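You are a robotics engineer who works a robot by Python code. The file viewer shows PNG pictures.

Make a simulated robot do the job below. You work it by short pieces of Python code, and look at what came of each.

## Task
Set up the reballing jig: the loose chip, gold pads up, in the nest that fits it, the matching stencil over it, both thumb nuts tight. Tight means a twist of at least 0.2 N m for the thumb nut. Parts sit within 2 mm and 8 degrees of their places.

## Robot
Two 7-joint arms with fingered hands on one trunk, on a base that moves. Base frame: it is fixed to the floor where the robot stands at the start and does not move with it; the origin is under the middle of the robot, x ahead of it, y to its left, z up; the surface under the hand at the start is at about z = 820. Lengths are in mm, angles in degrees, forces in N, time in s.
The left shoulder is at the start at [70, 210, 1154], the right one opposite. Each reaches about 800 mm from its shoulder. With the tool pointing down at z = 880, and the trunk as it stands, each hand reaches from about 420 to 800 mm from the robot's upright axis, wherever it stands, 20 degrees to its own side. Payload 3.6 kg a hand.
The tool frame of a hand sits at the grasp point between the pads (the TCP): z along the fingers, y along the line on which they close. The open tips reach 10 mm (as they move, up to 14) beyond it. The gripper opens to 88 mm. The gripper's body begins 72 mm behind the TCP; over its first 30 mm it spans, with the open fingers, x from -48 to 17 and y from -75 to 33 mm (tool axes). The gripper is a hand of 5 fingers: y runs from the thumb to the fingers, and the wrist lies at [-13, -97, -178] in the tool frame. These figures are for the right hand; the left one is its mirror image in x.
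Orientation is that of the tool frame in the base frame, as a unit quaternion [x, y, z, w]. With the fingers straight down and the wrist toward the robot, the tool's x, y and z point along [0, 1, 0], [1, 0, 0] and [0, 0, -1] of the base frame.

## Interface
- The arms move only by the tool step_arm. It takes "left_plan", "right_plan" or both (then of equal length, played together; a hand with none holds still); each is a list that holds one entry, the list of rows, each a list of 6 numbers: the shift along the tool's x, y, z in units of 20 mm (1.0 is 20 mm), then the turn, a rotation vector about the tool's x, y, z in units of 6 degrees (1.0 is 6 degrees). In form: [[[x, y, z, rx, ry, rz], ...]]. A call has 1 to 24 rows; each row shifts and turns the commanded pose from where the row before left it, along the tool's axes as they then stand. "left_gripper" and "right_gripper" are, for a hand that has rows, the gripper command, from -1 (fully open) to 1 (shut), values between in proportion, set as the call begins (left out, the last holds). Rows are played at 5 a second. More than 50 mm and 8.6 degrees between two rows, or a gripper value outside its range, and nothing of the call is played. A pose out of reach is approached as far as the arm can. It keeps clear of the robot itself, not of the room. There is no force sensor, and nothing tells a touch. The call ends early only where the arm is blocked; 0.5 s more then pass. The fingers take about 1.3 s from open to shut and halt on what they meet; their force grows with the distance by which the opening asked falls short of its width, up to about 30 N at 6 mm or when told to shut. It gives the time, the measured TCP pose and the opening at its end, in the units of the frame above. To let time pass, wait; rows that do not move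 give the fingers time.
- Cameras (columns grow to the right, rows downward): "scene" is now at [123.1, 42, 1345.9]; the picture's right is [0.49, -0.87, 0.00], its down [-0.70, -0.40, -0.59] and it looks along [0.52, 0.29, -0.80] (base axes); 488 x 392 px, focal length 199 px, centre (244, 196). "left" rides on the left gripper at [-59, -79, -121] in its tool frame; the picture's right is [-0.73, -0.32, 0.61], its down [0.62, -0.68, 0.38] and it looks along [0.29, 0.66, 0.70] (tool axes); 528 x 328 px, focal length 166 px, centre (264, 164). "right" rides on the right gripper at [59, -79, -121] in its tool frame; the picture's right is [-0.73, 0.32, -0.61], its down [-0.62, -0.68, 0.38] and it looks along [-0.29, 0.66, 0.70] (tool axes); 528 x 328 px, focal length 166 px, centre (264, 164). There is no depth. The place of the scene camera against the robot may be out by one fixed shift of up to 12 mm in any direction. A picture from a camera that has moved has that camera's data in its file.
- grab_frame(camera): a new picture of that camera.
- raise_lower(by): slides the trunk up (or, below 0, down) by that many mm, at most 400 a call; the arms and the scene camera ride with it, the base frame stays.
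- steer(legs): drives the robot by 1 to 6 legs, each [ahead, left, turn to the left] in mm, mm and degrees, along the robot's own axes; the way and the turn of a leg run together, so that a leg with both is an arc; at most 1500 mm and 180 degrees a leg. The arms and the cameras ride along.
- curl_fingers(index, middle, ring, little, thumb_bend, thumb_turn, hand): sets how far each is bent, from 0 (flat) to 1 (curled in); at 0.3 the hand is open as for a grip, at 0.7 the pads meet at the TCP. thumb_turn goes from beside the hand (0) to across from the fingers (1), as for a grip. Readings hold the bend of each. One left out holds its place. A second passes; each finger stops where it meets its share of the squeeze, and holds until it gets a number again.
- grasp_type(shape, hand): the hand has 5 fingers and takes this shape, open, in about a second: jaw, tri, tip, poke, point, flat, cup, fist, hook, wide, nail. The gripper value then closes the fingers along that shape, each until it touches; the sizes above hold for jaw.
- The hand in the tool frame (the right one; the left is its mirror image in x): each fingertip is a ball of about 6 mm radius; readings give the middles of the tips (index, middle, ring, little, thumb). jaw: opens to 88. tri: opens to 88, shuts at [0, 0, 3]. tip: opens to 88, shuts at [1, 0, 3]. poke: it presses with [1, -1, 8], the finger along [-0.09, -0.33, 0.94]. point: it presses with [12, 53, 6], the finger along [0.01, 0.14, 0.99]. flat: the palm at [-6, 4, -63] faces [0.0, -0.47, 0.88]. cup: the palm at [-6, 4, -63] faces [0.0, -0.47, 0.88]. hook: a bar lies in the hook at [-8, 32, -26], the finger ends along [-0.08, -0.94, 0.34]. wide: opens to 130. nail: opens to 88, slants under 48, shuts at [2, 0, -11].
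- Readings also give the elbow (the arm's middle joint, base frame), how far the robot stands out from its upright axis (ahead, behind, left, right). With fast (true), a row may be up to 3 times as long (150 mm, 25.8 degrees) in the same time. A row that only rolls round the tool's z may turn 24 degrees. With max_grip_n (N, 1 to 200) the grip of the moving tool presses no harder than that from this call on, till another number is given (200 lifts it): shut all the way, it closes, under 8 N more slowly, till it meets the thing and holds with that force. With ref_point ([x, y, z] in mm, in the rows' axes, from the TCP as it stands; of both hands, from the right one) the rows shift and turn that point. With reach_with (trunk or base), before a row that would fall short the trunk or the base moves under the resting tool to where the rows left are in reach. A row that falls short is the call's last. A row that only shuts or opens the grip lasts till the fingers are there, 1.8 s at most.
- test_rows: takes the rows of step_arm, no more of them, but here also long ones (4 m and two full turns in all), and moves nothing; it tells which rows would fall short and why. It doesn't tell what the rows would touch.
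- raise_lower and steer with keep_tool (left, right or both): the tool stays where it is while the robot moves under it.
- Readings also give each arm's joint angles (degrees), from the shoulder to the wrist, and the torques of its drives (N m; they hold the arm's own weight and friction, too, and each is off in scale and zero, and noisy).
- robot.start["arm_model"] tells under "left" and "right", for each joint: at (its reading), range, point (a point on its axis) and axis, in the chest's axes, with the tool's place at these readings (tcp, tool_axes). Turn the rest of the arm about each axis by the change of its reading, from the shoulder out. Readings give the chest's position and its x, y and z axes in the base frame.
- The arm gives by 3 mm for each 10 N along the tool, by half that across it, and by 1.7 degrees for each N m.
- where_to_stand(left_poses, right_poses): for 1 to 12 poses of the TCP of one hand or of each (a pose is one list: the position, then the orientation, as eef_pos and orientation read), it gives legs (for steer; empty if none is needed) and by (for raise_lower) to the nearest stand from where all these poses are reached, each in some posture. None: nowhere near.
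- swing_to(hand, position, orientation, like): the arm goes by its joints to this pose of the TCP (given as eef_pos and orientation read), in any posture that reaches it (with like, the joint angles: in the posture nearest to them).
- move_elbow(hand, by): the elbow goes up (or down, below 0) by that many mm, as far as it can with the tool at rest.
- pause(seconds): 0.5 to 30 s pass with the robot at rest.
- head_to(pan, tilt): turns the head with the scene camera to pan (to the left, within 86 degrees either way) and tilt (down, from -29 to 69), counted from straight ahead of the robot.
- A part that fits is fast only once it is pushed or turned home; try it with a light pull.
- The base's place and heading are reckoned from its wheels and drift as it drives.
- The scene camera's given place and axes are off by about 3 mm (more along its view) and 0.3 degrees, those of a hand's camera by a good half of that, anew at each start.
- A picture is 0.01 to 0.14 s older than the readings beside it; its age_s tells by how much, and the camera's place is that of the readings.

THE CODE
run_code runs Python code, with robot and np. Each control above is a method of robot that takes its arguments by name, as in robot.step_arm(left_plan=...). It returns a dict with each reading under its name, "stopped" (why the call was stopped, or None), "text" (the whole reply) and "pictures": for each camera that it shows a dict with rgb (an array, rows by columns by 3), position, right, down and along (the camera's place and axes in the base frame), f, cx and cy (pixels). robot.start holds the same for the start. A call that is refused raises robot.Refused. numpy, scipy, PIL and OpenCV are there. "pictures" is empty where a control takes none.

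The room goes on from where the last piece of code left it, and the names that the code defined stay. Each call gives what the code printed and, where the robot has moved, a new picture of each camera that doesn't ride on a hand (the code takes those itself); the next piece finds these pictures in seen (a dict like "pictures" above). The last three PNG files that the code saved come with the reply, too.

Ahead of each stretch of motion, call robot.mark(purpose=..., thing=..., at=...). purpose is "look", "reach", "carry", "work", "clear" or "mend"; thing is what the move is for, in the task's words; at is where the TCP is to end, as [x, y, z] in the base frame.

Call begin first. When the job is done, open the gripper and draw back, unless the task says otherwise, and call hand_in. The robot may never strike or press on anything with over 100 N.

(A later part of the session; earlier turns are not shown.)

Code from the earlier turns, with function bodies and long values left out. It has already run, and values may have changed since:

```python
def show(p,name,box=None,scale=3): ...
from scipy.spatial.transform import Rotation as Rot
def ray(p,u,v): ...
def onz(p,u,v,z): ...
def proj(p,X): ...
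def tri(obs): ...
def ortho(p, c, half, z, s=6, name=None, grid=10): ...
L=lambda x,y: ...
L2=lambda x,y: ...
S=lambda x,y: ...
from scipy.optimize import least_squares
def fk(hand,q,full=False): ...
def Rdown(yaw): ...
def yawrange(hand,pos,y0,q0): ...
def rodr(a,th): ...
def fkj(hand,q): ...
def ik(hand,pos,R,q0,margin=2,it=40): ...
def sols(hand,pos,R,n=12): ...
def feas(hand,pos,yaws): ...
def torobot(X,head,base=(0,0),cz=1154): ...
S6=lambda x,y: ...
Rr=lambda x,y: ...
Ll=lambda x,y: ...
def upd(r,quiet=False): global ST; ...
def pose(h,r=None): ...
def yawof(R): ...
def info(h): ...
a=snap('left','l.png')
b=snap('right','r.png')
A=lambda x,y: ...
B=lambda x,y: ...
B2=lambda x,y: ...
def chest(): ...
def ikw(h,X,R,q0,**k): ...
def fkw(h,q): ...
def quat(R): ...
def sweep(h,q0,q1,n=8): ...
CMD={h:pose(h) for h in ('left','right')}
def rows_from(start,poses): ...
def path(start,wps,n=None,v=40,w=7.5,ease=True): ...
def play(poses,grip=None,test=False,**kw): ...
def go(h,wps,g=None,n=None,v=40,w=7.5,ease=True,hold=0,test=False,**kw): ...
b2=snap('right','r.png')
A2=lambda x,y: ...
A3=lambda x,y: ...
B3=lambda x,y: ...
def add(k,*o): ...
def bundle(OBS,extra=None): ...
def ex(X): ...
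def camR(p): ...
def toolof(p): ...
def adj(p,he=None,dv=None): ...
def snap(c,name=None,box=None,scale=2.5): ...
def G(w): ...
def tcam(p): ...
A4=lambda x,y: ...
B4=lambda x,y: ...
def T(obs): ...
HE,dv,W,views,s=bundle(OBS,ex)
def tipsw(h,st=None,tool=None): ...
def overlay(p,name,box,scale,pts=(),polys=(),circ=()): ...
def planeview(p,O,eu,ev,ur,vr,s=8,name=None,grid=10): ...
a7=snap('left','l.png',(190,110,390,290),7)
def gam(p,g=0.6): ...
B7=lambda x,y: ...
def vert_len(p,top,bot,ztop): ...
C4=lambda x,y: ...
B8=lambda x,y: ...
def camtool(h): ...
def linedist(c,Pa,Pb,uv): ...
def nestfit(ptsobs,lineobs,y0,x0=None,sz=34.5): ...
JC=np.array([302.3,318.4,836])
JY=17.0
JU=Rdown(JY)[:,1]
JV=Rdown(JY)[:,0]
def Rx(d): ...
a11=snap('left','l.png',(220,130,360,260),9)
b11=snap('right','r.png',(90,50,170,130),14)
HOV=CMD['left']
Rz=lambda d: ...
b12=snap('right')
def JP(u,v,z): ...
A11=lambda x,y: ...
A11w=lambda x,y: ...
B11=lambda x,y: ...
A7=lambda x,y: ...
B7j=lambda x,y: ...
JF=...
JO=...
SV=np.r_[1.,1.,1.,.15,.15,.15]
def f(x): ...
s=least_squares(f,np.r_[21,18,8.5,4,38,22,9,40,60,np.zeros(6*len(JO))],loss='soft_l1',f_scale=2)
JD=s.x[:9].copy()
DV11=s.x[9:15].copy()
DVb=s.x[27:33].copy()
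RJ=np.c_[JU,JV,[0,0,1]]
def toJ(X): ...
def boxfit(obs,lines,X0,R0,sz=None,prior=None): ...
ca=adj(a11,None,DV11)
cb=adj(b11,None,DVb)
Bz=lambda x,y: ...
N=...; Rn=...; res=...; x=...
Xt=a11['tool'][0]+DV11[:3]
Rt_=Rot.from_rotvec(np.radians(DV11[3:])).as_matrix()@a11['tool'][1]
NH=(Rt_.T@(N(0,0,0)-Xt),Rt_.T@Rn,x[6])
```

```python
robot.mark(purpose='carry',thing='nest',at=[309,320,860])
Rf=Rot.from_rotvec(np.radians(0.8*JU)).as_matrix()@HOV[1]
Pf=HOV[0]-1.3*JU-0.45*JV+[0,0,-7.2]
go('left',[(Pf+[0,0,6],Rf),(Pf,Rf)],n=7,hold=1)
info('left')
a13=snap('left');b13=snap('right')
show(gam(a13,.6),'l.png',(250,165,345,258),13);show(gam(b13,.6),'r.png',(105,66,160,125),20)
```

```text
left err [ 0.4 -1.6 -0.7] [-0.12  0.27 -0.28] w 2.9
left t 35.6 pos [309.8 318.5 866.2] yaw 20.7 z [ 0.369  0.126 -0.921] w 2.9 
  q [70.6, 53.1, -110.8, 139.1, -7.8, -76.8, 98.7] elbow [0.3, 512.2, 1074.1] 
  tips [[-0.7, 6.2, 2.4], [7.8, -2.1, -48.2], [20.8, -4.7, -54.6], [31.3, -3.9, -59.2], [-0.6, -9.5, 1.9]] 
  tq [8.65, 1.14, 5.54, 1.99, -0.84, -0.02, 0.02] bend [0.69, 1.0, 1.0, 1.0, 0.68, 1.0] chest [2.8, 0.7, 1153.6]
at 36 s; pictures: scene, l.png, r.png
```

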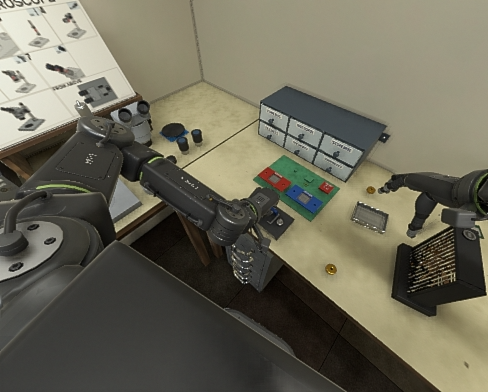

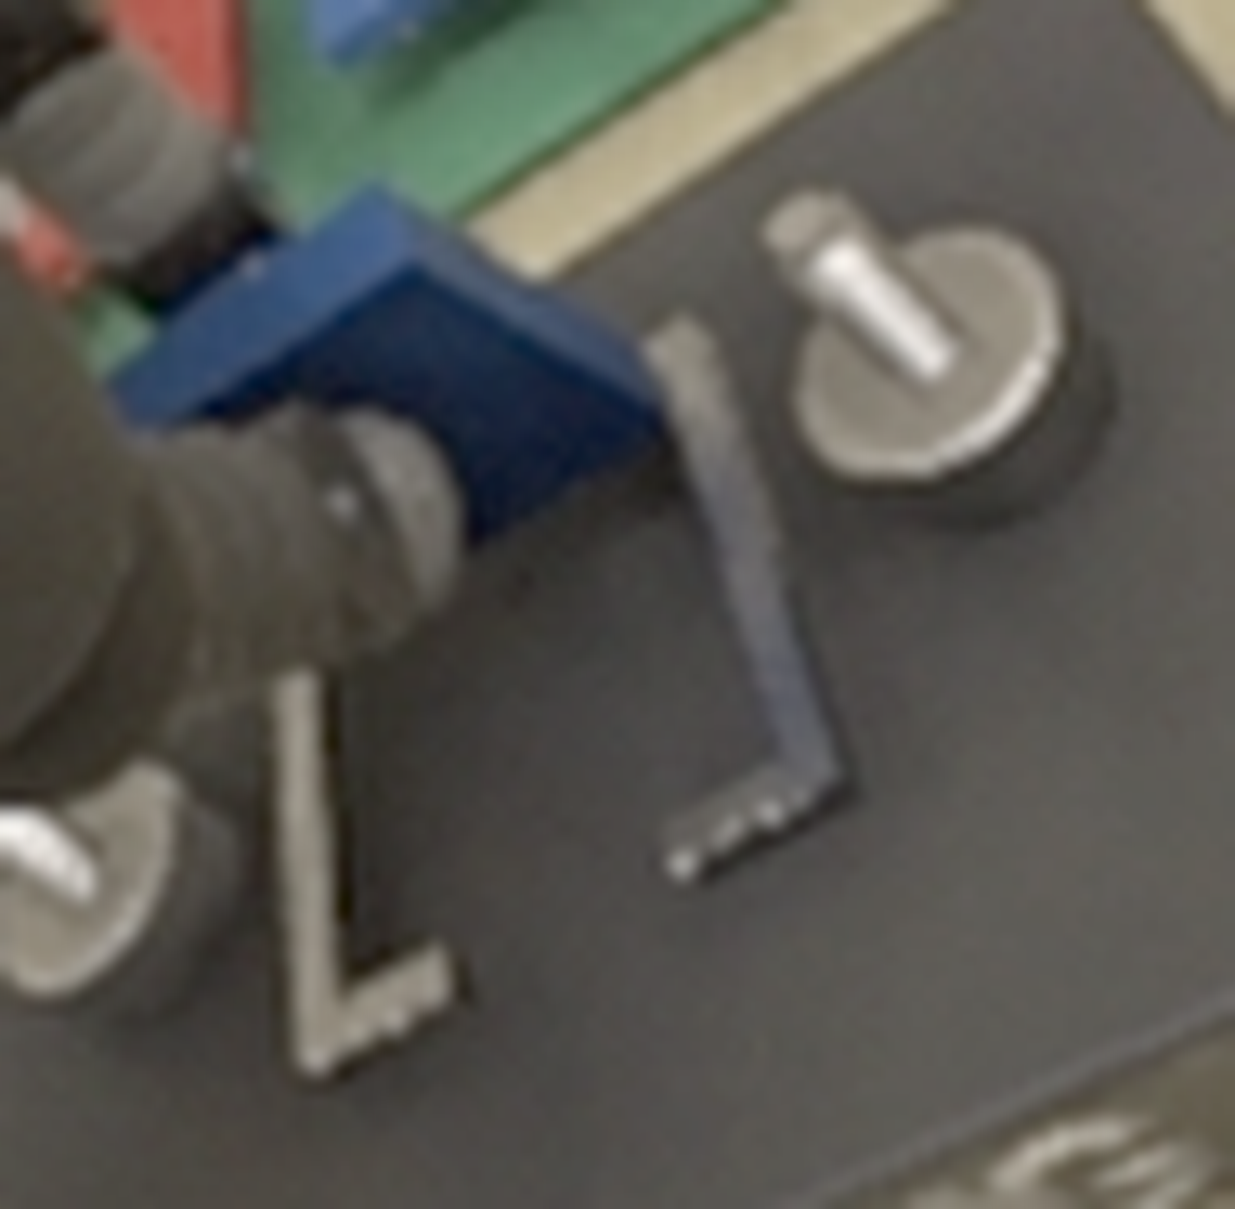

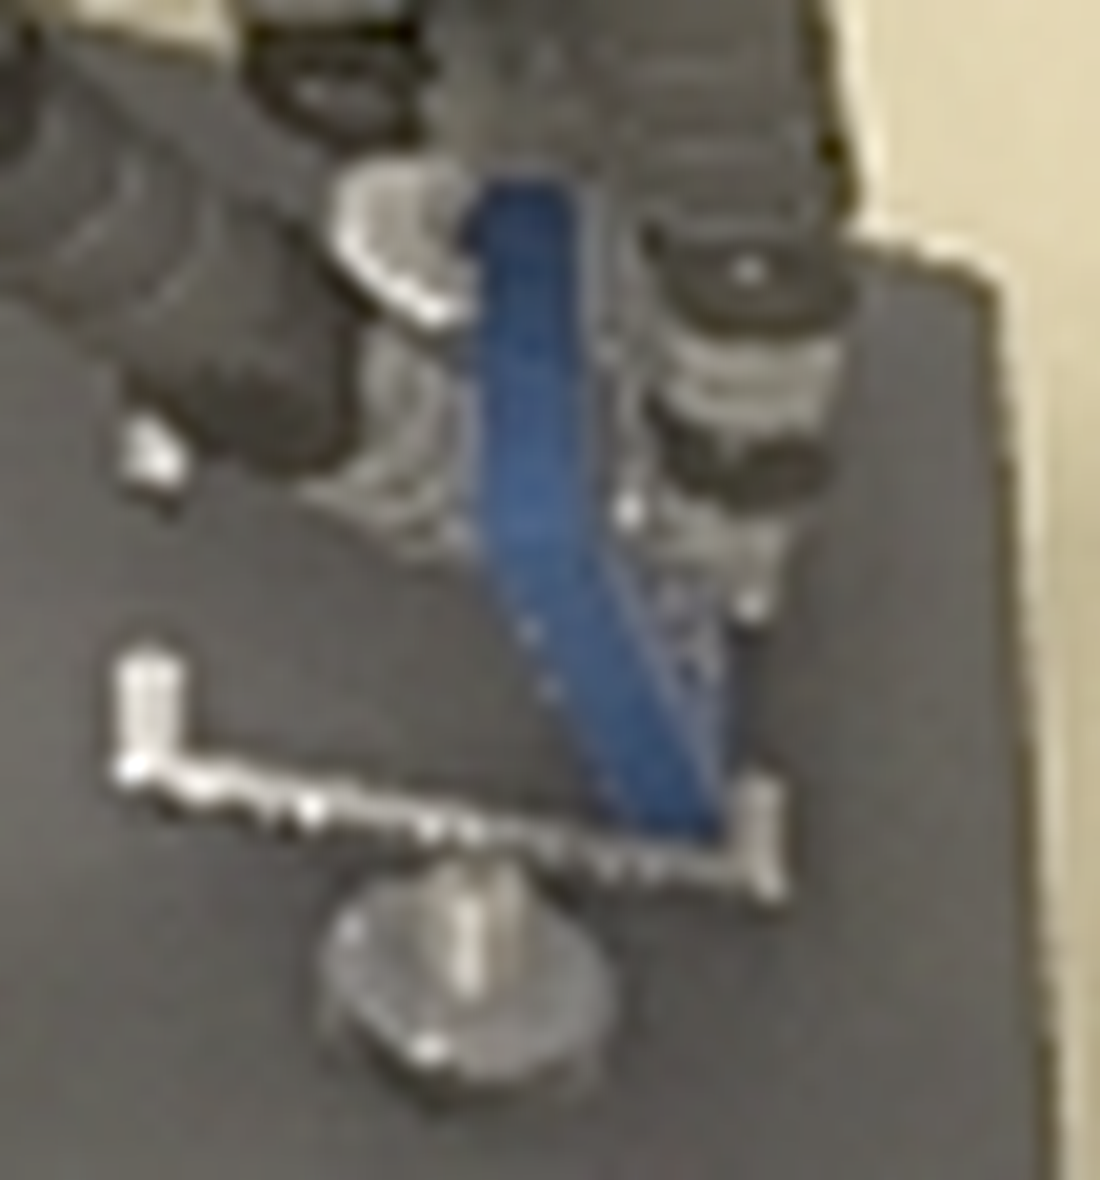

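```python
def regjig(p,o,sg=.3,prior=np.r_[2,2,2,.15,.15,.15]):
    def f(v):
        c=adj(p,None,v);r=[]
        for k,uv in o.items():
            Xk=JP(*JF[k](JD)) if k in JF else W[k]
            r+=list((proj(c,Xk)-uv)/sg)
        return np.r_[r,v/prior]
    s=least_squares(f,np.zeros(6),loss='soft_l1',f_scale=2);v=s.x
    X=p['tool'][0]+v[:3];R=Rot.from_rotvec(np.radians(v[3:])).as_matrix()@p['tool'][1]
    print('dv',v.round(2),'res',(s.fun[:-6]*sg).round(1))
    return adj(p,None,v),X,R
A13=lambda x,y:(250+x/13,165+y/13)
ca,Xt,Rt_=regjig(a13,{'o fr':A13(688,308),'o nr':A13(852,780),'i nr':A13(778,762),'o nl':A13(306,1080),'i nl':A13(345,990),'e nl':A13(447,970),'e nr':A13(668,853),'st r':A13(808,232),'co r':A13(930,352)})
def NW(X,R,k):return X+R@(NH[0]+NH[1]@np.array([k[0]*NH[2]/2,k[1]*3,k[2]*NH[2]/2]))
for k in[(-1,-1,1),(1,-1,1),(-1,1,1),(1,1,1)]:print(k,toJ(NW(Xt,Rt_,k)).round(2),(proj(ca,NW(Xt,Rt_,k))-[250,165])*13)
for z in (4,5,6,7):print(z,toJ(onz(ca,*A13(677,413),836+z)).round(2))
print(Xt-CMD['left'][0])
B13=lambda x,y:(105+x/20,66+y/20)
cb,_,_=regjig(b13,{'c nr':B13(143,765),'c fr':B13(762,872),'e nr':B13(150,648),'e nl':B13(160,490),'e fr':B13(752,775),'e fl':B13(750,622),'co r':B13(468,972),'p fl':B13(1002,275)})
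print(toJ(tri([(ca,*A13(677,413)),(cb,*B13(622,838))])[0]))
```

```text
dv [ 1.28  0.8  -0.53 -0.06  0.05  0.07] res [ 0.4  0.5 -0.3  0.   0.4 -0.3 -0.  -0.2 -0.2  1.1  0.3  0.  -0.  -0.2
 -0.1 -0.3 -0.2  0. ]
(-1, -1, 1) [ 11.54 -18.56   5.64] [677.38454409 412.20880994]
(1, -1, 1) [11.21 16.37  5.31] [318.38679673 648.30879167]
(-1, 1, 1) [ 17.15 -18.49   7.77] [644.09657369 345.69385828]
(1, 1, 1) [16.82 16.44  7.43] [295.6474731  580.87902472]
4 [ 13.35 -17.81   4.  ]
5 [ 12.23 -18.24   5.  ]
6 [ 11.1  -18.68   6.  ]
7 [  9.97 -19.11   7.  ]
[ 1.6180981  -0.39996976 -1.21960232]
dv [-0.12  1.38  0.49  0.04  0.01  0.09] res [ 0.2  0.1 -0.1  0.2  0.1  0.4 -0.2 -0.3  0.2 -0.1 -0.  -0.4  0.2  0.
 -0.3  0.1]
[ 10.19502299 -19.39327626   6.35628962]
at 36 s; pictures: none, as the robot has not moved
```

```python
p,R=CMD['left']
go('left',[(p+1.3*JV,R),(p+1.3*JV+[0,0,-3],R)],n=3,ease=False,hold=1)
info('left')
a14=snap('left');b14=snap('right')
show(gam(a14,.6),'l.png',(250,165,345,258),13);show(gam(b14,.6),'r.png',(105,66,160,125),20)
```

```text
left err [-1.3 -1.7 -0.8] [-0.12  0.27 -0.28] w 2.9
left t 36.4 pos [307.7 319.6 863.1] yaw 20.7 z [ 0.369  0.126 -0.921] w 2.9 
  q [70.3, 53.6, -110.9, 139.0, -8.3, -76.3, 98.8] elbow [1.9, 511.9, 1076.9] 
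  tips [[-0.7, 6.2, 2.4], [7.8, -2.1, -48.2], [20.8, -4.7, -54.6], [31.3, -3.9, -59.2], [-0.6, -9.5, 1.9]] 
  tq [8.4, 2.42, 5.2, 1.94, -0.75, -0.15, 0.02] bend [0.69, 1.0, 1.0, 1.0, 0.68, 1.0] chest [2.9, 0.6, 1153.6]
at 36 s; pictures: scene, l.png, r.png
```

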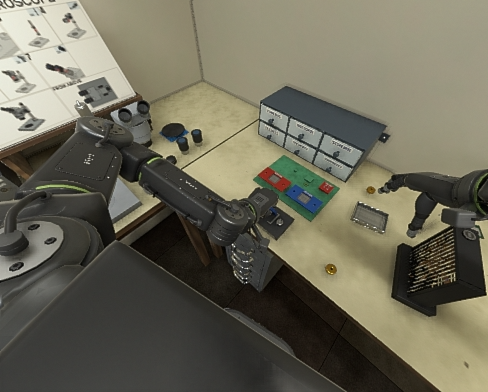

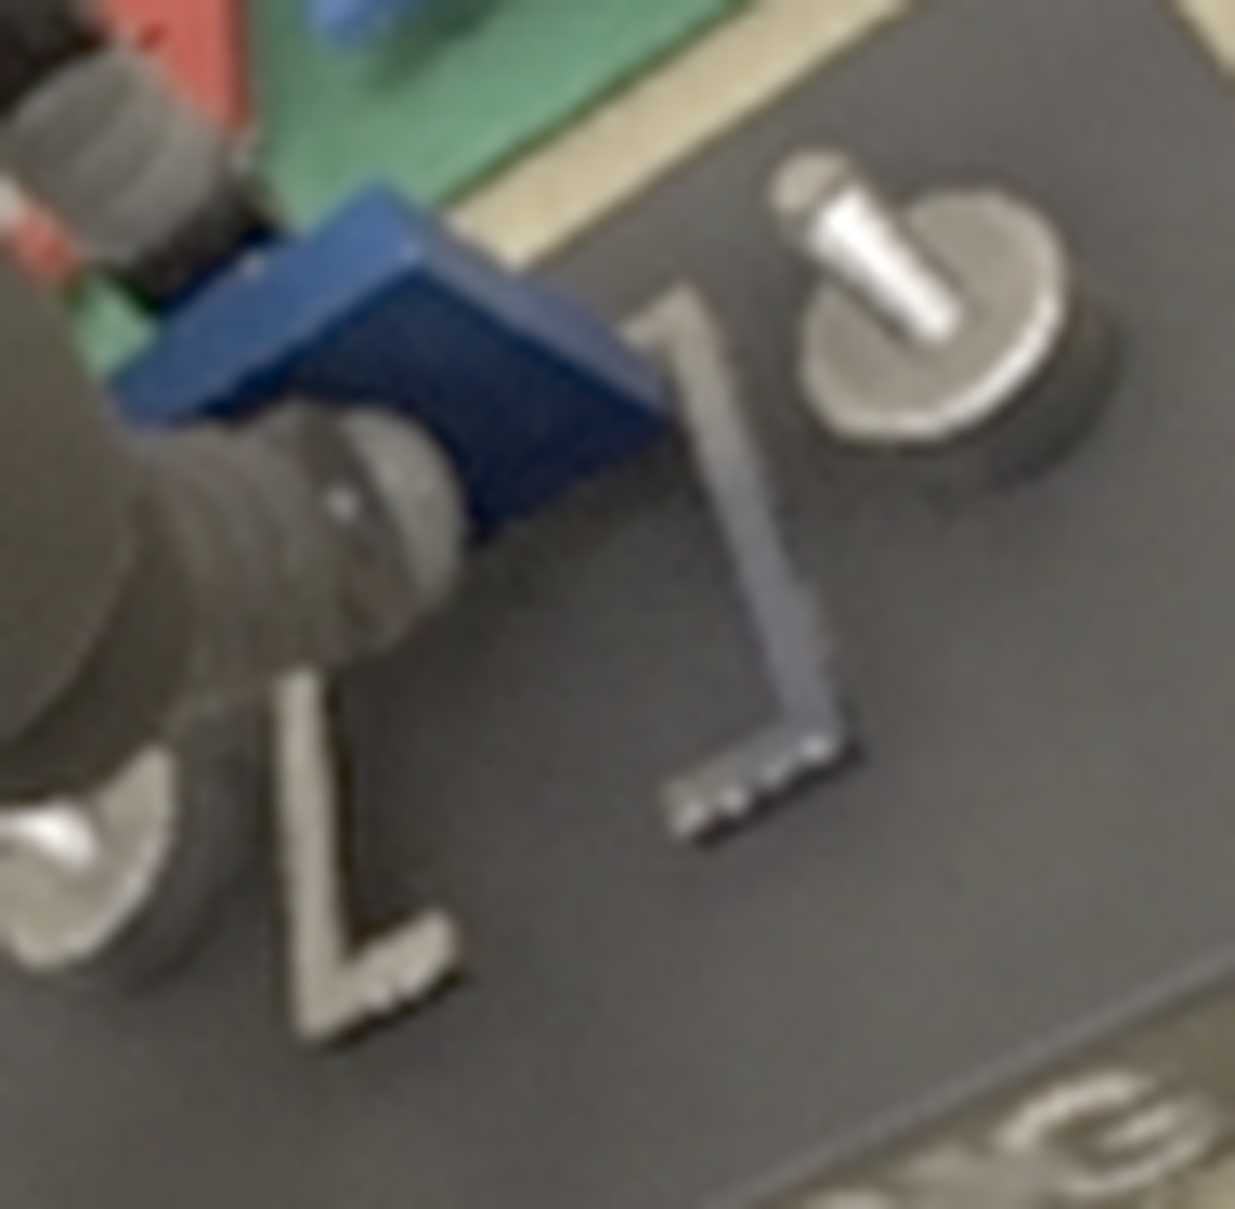

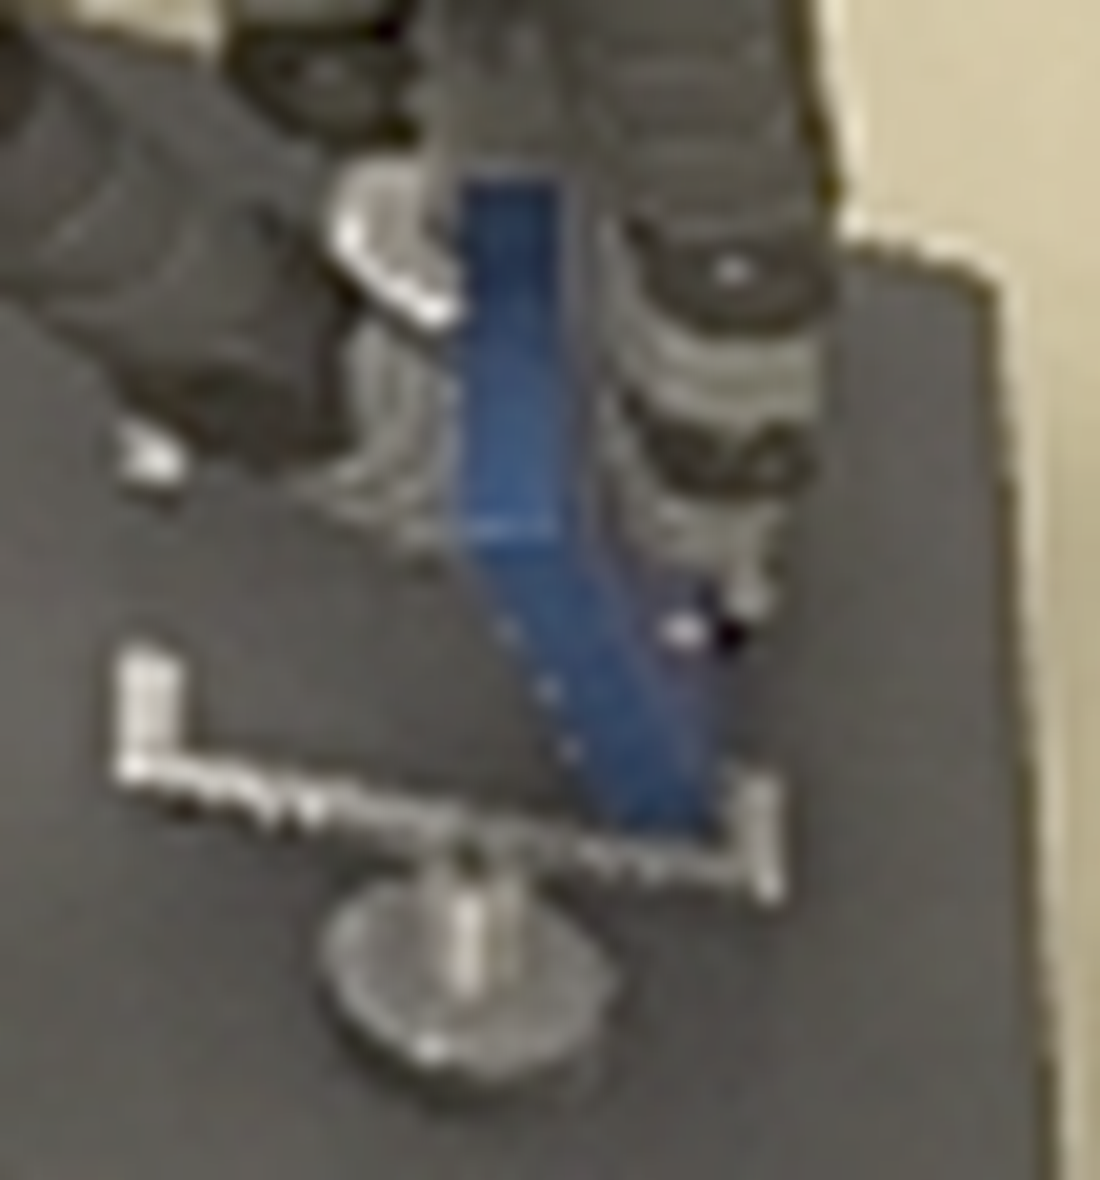

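```python
ca,Xt,Rt_=regjig(a14,{'o fr':A13(690,278),'o nr':A13(853,741),'i nr':A13(780,720),'o nl':A13(309,1045),'i nl':A13(348,960),'e nl':A13(450,933),'e nr':A13(670,815),'st r':A13(812,190),'co r':A13(933,314)})
for k in[(-1,-1,1),(1,-1,1),(-1,1,1),(1,1,1)]:print(k,toJ(NW(Xt,Rt_,k)).round(2),(proj(ca,NW(Xt,Rt_,k))-[250,165])*13)
print(Xt-CMD['left'][0])
```

```text
dv [ 0.58 -0.94  0.07 -0.06  0.03  0.07] res [ 0.3  0.3 -0.1 -0.1  0.5 -0.  -0.1 -0.2 -0.3  0.7  0.3  0.1  0.1 -0.2
 -0.2 -0.2 -0.2 -0. ]
(-1, -1, 1) [ 10.54 -16.9    3.94] [677.43170464 412.22427951]
(1, -1, 1) [10.24 18.03  3.63] [318.4570008  648.30431636]
(-1, 1, 1) [ 16.15 -16.83   6.07] [644.14567123 345.71490359]
(1, 1, 1) [15.85 18.1   5.75] [295.7184976  580.88024989]
[ 0.59049144 -0.34549735  0.09421291]
at 36 s; pictures: none, as the robot has not moved
```

```python
p,R=CMD['left']
q=p-0.6*JV+0.8*JU
go('left',[(q,R),(q+[0,0,-4],R)],n=4,ease=False,hold=1)
info('left')
a15=snap('left');b15=snap('right')
show(gam(a15,.6),'l.png',(250,165,345,258),13);show(gam(b15,.6),'r.png',(105,66,160,125),20)
```

```text
left err [-0.6 -1.1  1.6] [-0.12  0.27 -0.28] w 2.9
left t 37.6 pos [309.3 319.9 861.5] yaw 20.7 z [ 0.369  0.126 -0.921] w 2.9 
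  q [71.5, 52.9, -112.1, 138.7, -8.1, -76.6, 99.6] elbow [3.5, 508.8, 1076.2] 
  tips [[-0.7, 6.2, 2.4], [7.8, -2.1, -48.2], [20.8, -4.7, -54.6], [31.3, -3.9, -59.2], [-0.6, -9.5, 1.9]] 
  tq [8.1, 1.31, 5.13, 1.64, -0.54, -0.02, 0.01] bend [0.69, 1.0, 1.0, 1.0, 0.68, 1.0] chest [1.5, 1.4, 1151.7]
at 38 s; pictures: scene, l.png, r.png
```

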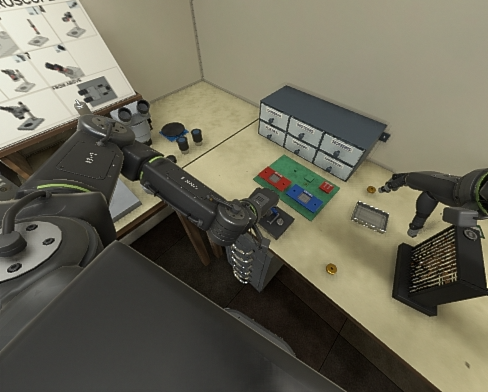

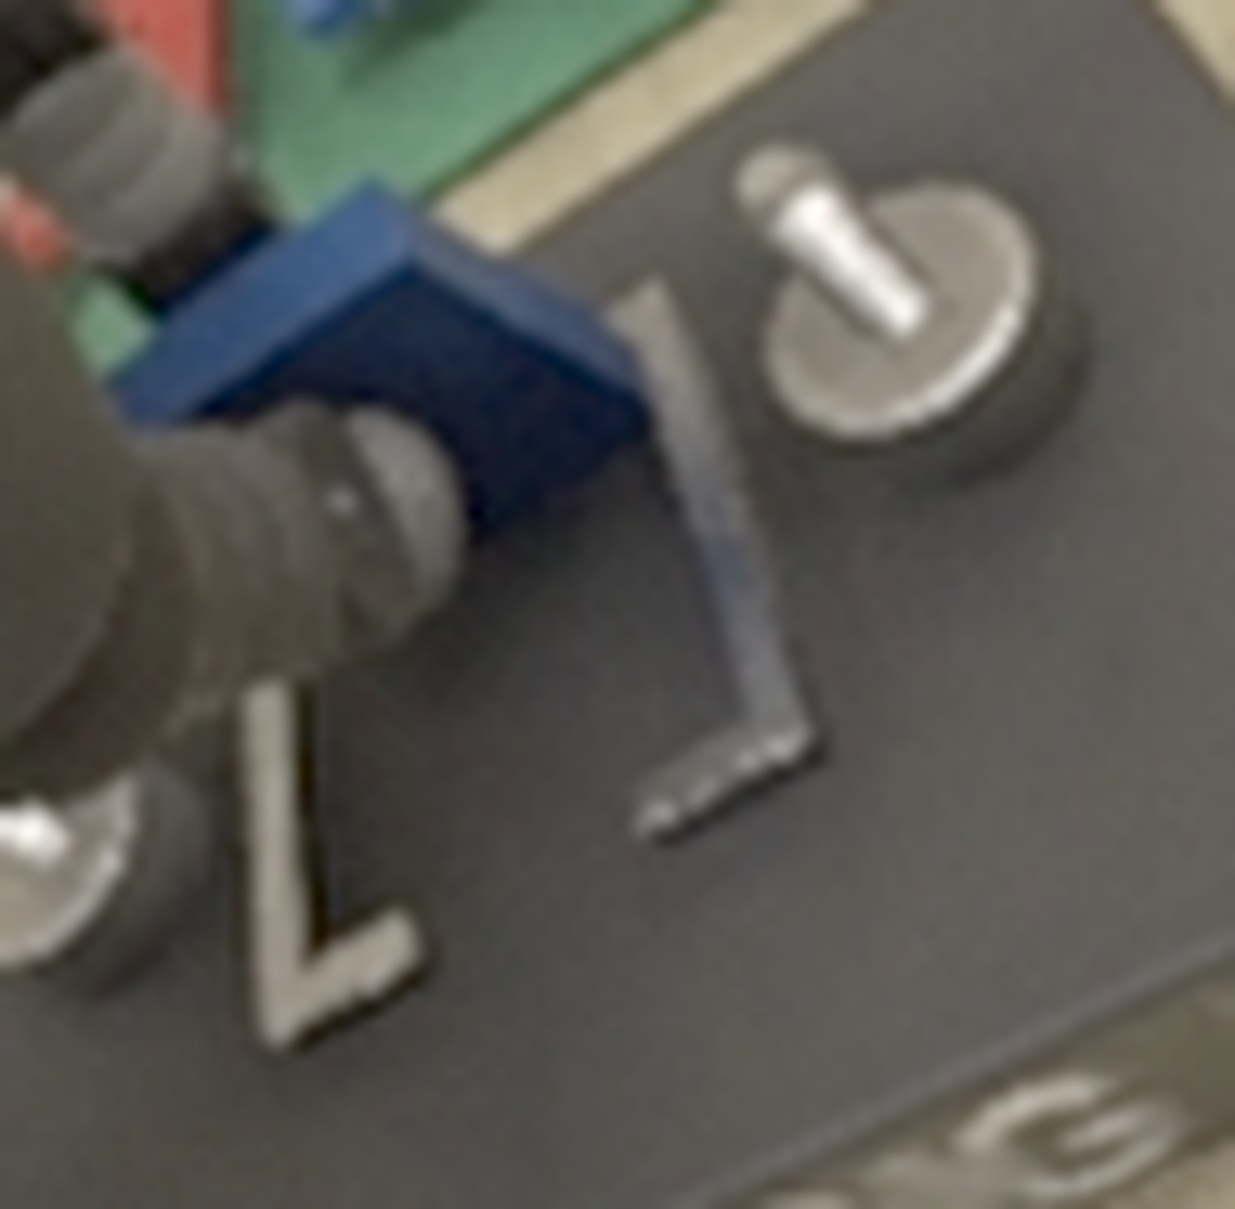

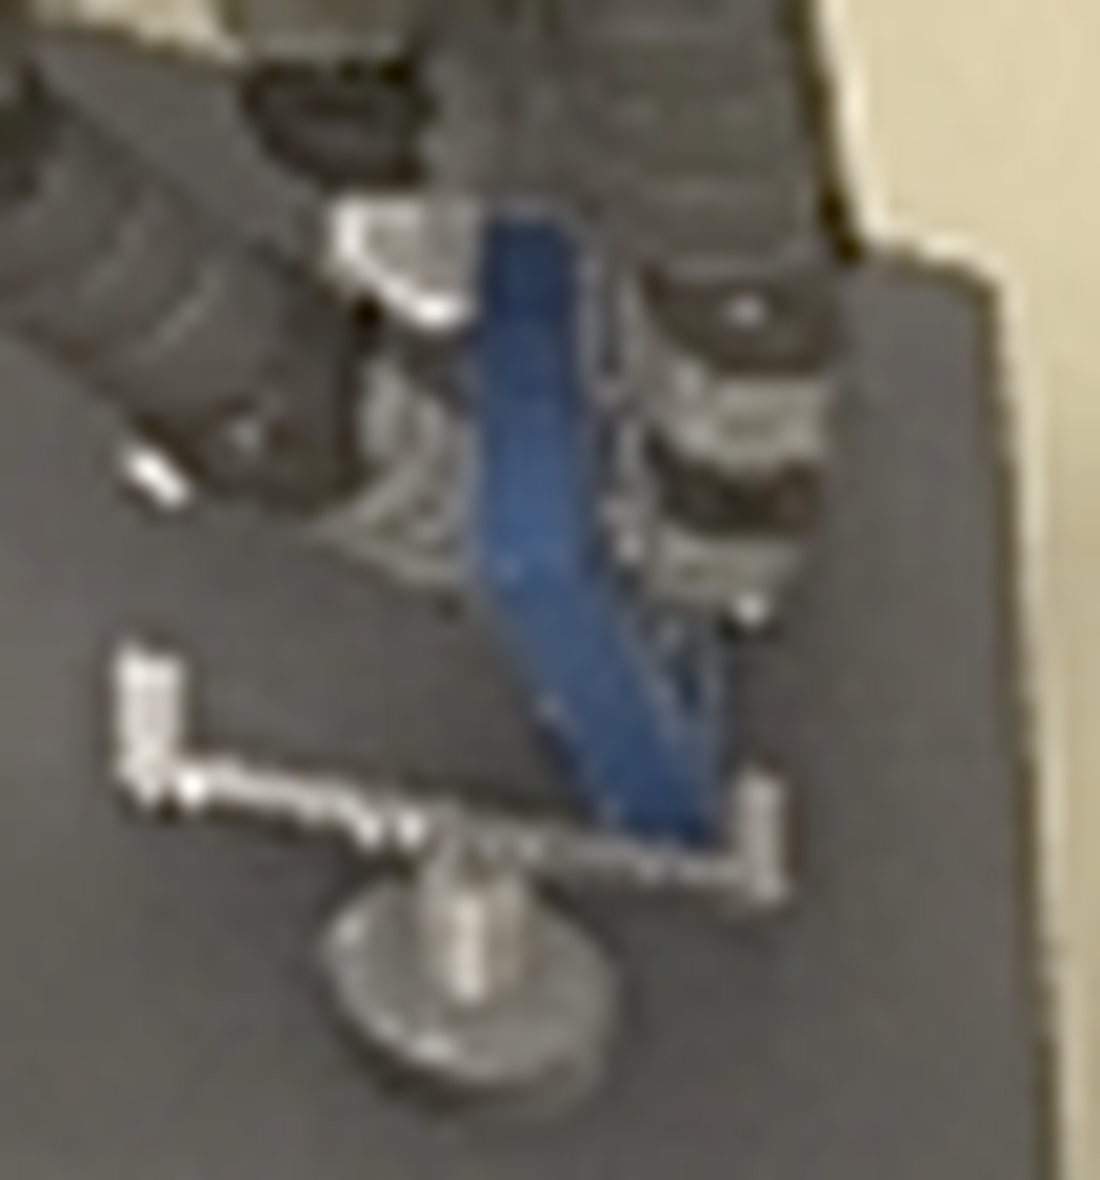

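```python
ca,Xt,Rt_=regjig(a15,{'o fr':A13(657,273),'o nr':A13(821,740),'i nr':A13(748,718),'o nl':A13(272,1052),'i nl':A13(312,962),'e nl':A13(416,931),'e nr':A13(640,815),'st r':A13(778,182),'co r':A13(901,308)})
for k in[(-1,-1,1),(1,-1,1),(-1,1,1),(1,1,1)]:print(k,toJ(NW(Xt,Rt_,k)).round(2))
print(Xt-CMD['left'][0])
```

```text
dv [ 2.19 -0.62 -1.18 -0.05  0.06  0.01] res [ 0.8  0.4 -0.3 -0.1  0.4 -0.   0.  -0.6 -0.2  0.7  0.2  0.3 -0.3 -0.3
 -0.2 -0.1 -0.1 -0. ]
(-1, -1, 1) [ 11.47 -17.83   1.38]
(1, -1, 1) [11.19 17.1   1.09]
(-1, 1, 1) [ 17.07 -17.77   3.51]
(1, 1, 1) [16.79 17.16  3.23]
[ 0.78118462 -0.65268047  1.54189093]
at 38 s; pictures: none, as the robot has not moved
```

```python
robot.mark(purpose='clear',thing='nest',at=[298,317,888])
p,R=CMD['left']
q=p+[0,0,-0.6]
ps=[(q,R)]*3+[(q-R[:,2]*d,R) for d in (4,9,14,19,24,30)]
play({'left':ps+ps[-1:]},{'left':G(13)})
info('left')
a16=snap('left');b16=snap('right')
show(gam(a16,.6),'l.png',(250,175,355,278),12);show(gam(b16,.6),'r.png',(95,66,160,125),18)
```

```text
left err [-0.5 -1.6  0.2] [-0.12  0.27 -0.28] w 11.5
left t 41.0 pos [298.3 315.5 887.1] yaw 20.7 z [ 0.369  0.126 -0.921] w 11.5 
  q [73.3, 55.2, -110.4, 143.9, -5.1, -79.0, 97.4] elbow [-4.9, 515.9, 1086.8] 
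  tips [[-0.7, 11.9, 4.4], [6.8, -3.3, -40.0], [20.5, -6.6, -46.6], [29.7, -6.5, -52.1], [-0.1, -13.4, 3.0]] 
  tq [8.6, 1.43, 5.36, 2.02, -0.75, -0.07, 0.02] bend [0.63, 0.94, 0.95, 0.96, 0.64, 1.0] chest [1.6, 1.4, 1151.7]
at 41 s; pictures: scene, l.png, r.png
```

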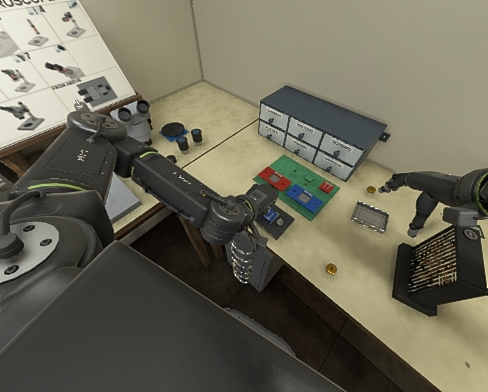

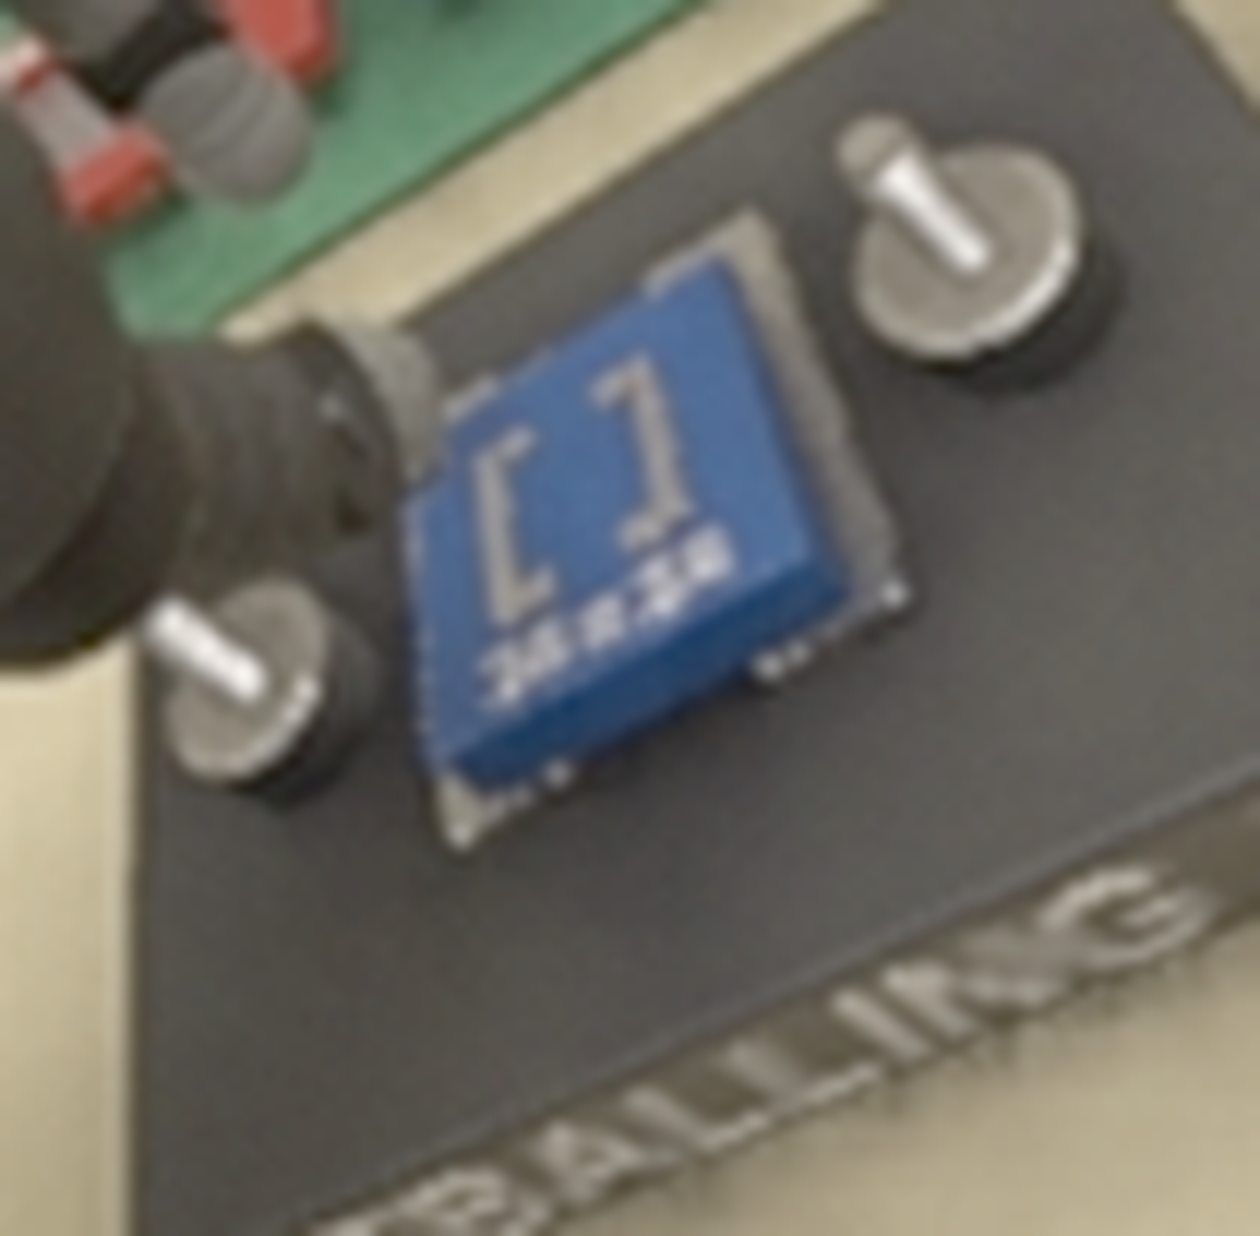

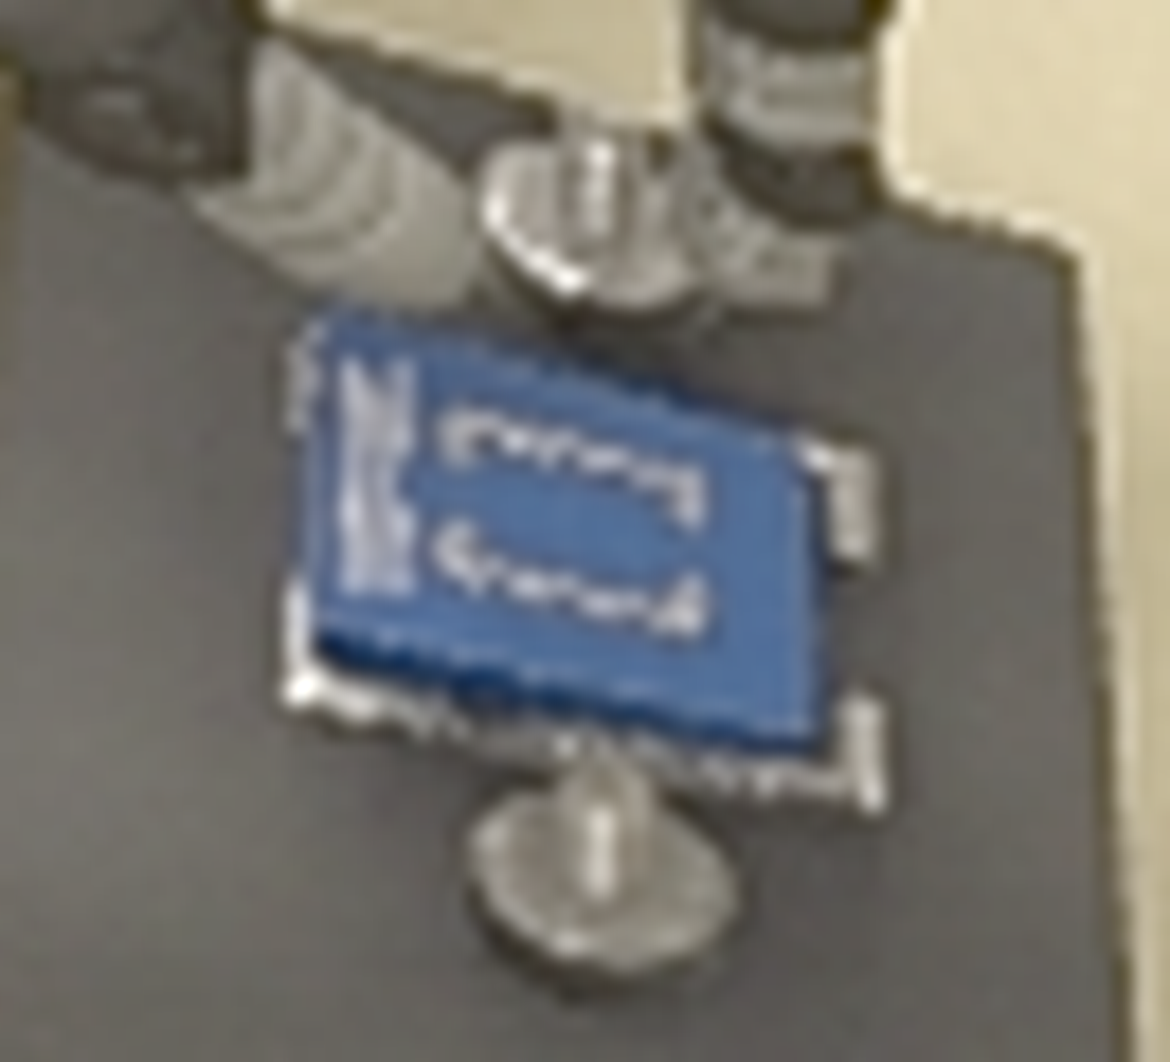

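```python
robot.mark(purpose='work',thing='nest',at=[307,320,850])
Rj=Rdown(JY)
go('left',[(JP(-2,0,34),Rj@Rx(-3)),(JP(-1.5,0,14),Rj)],g=G(45),n=8,hold=1)
info('left')
a17=snap('left');b17=snap('right')
show(gam(a17,.6),'l.png',(235,140,340,245),12);show(gam(b17,.6),'r.png',(90,66,165,125),16)
```

```text
left err [-0.1 -0.6  0. ] [-0.04 -0.25 -0.01] w 42.9
left t 43.0 pos [300.8 317.4 850. ] yaw 17.0 z [ 0.004 -0.001 -1.   ] w 42.9 
  q [81.2, 51.3, -109.3, 133.5, 28.8, -68.0, 85.3] elbow [21.8, 511.7, 1114.5] 
  tips [[1.5, 27.5, 3.8], [6.8, -3.3, -40.0], [20.5, -6.6, -46.6], [29.7, -6.5, -52.1], [-0.4, -28.9, 3.4]] 
  tq [9.81, 0.32, 6.39, 1.17, -0.6, -0.01, 0.05] bend [0.49, 0.93, 0.95, 0.96, 0.5, 1.0] chest [3.3, 1.4, 1153.9]
at 43 s; pictures: scene, l.png, r.png
```

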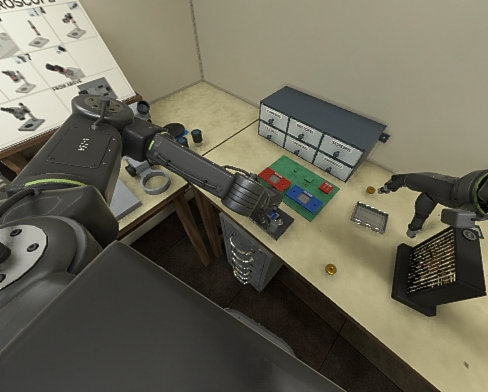

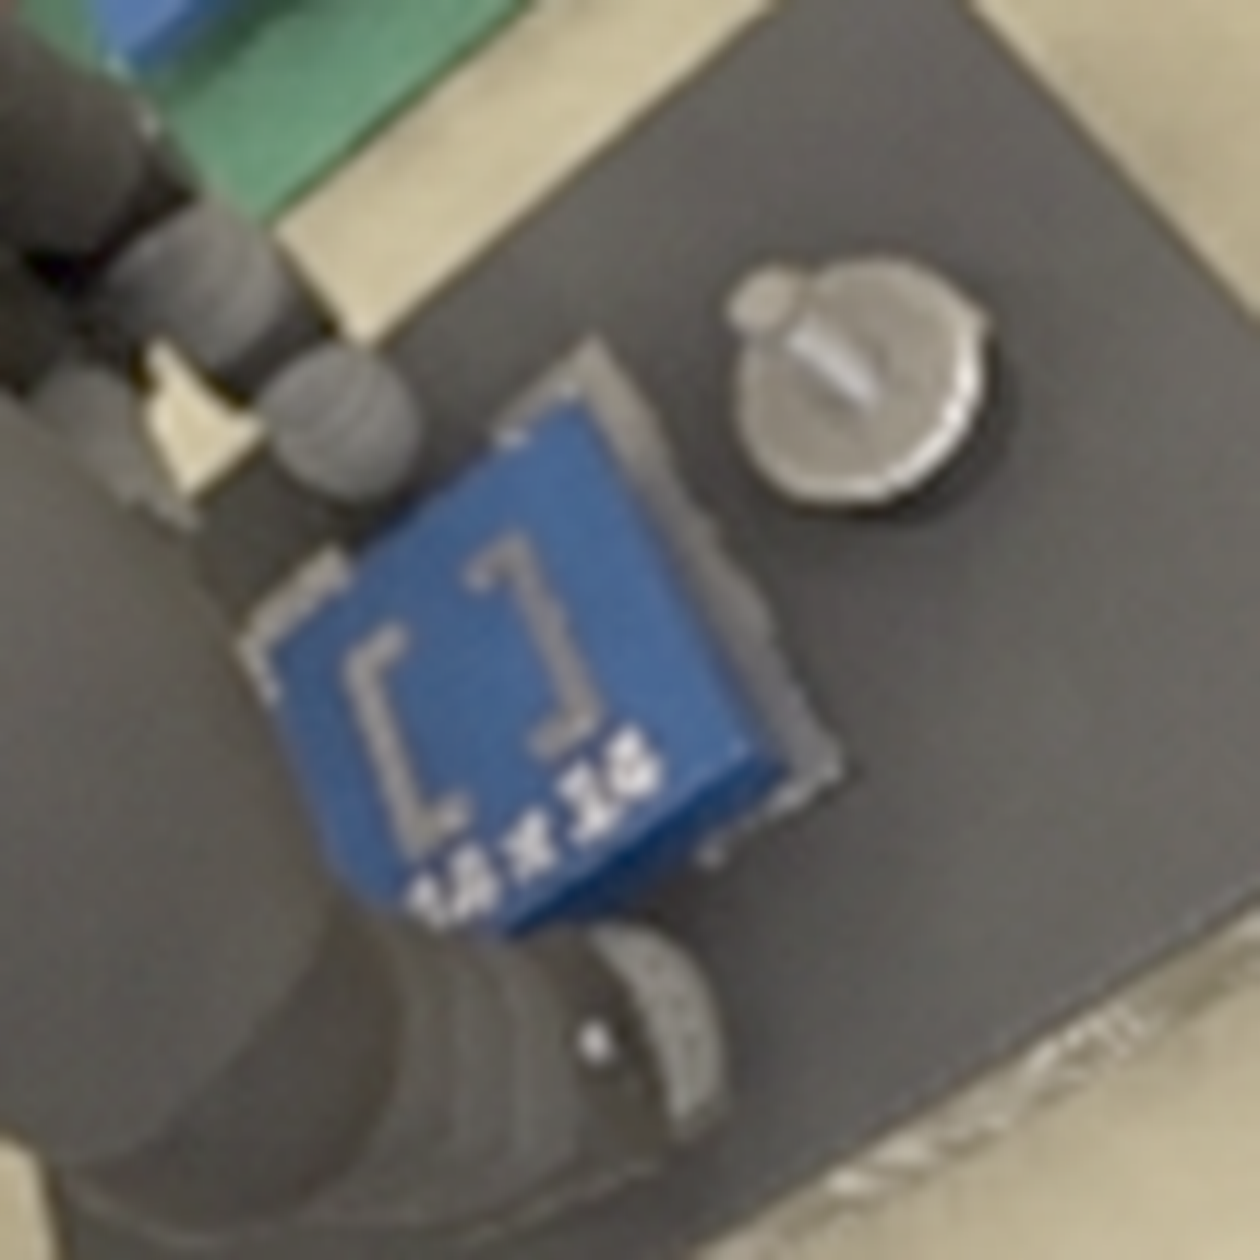

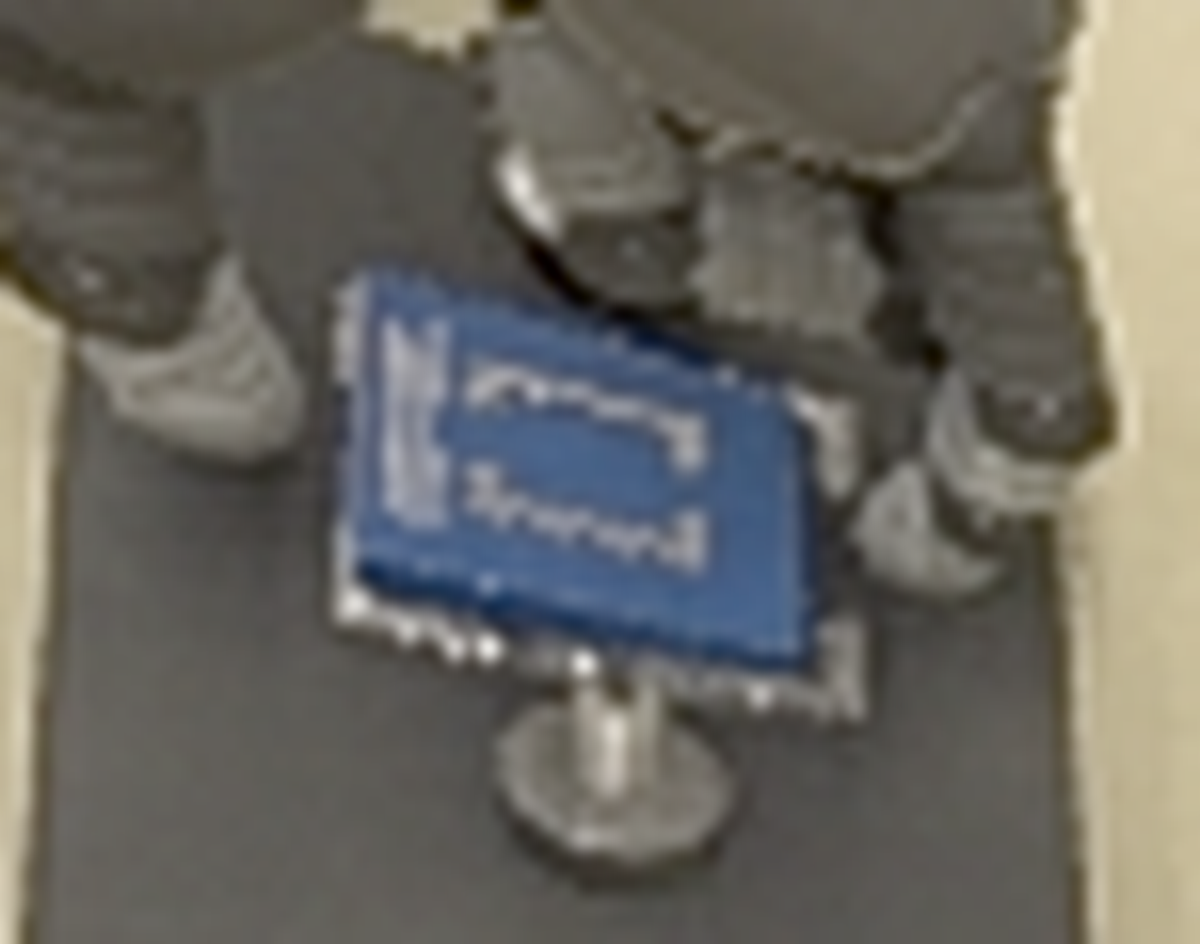

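```python
p,R=CMD['left']
go('left',[(p+7.2*JU+[0,0,-1],R)],n=4,ease=False,hold=1)
info('left')
a18=snap('left');b18=snap('right')
show(gam(a18,.6),'l.png',(235,140,340,245),12);show(gam(b18,.6),'r.png',(90,66,165,125),16)
```

```text
left err [ 0.5 -0.3  1.1] [-0.04 -0.25 -0.01] w 42.9
left t 44.2 pos [308.3 319.8 850.1] yaw 17.0 z [ 0.004 -0.001 -1.   ] w 42.9 
  q [81.4, 50.8, -108.9, 132.2, 29.6, -67.3, 84.7] elbow [24.9, 516.8, 1112.5] 
  tips [[1.5, 27.5, 3.8], [6.8, -3.3, -40.0], [20.5, -6.6, -46.6], [29.7, -6.5, -52.1], [-0.4, -28.9, 3.4]] 
  tq [10.83, 0.32, 6.73, 1.0, -0.45, 0.07, 0.01] bend [0.49, 0.93, 0.95, 0.96, 0.5, 1.0] chest [3.1, 1.4, 1153.9]
at 44 s; pictures: scene, l.png, r.png
```

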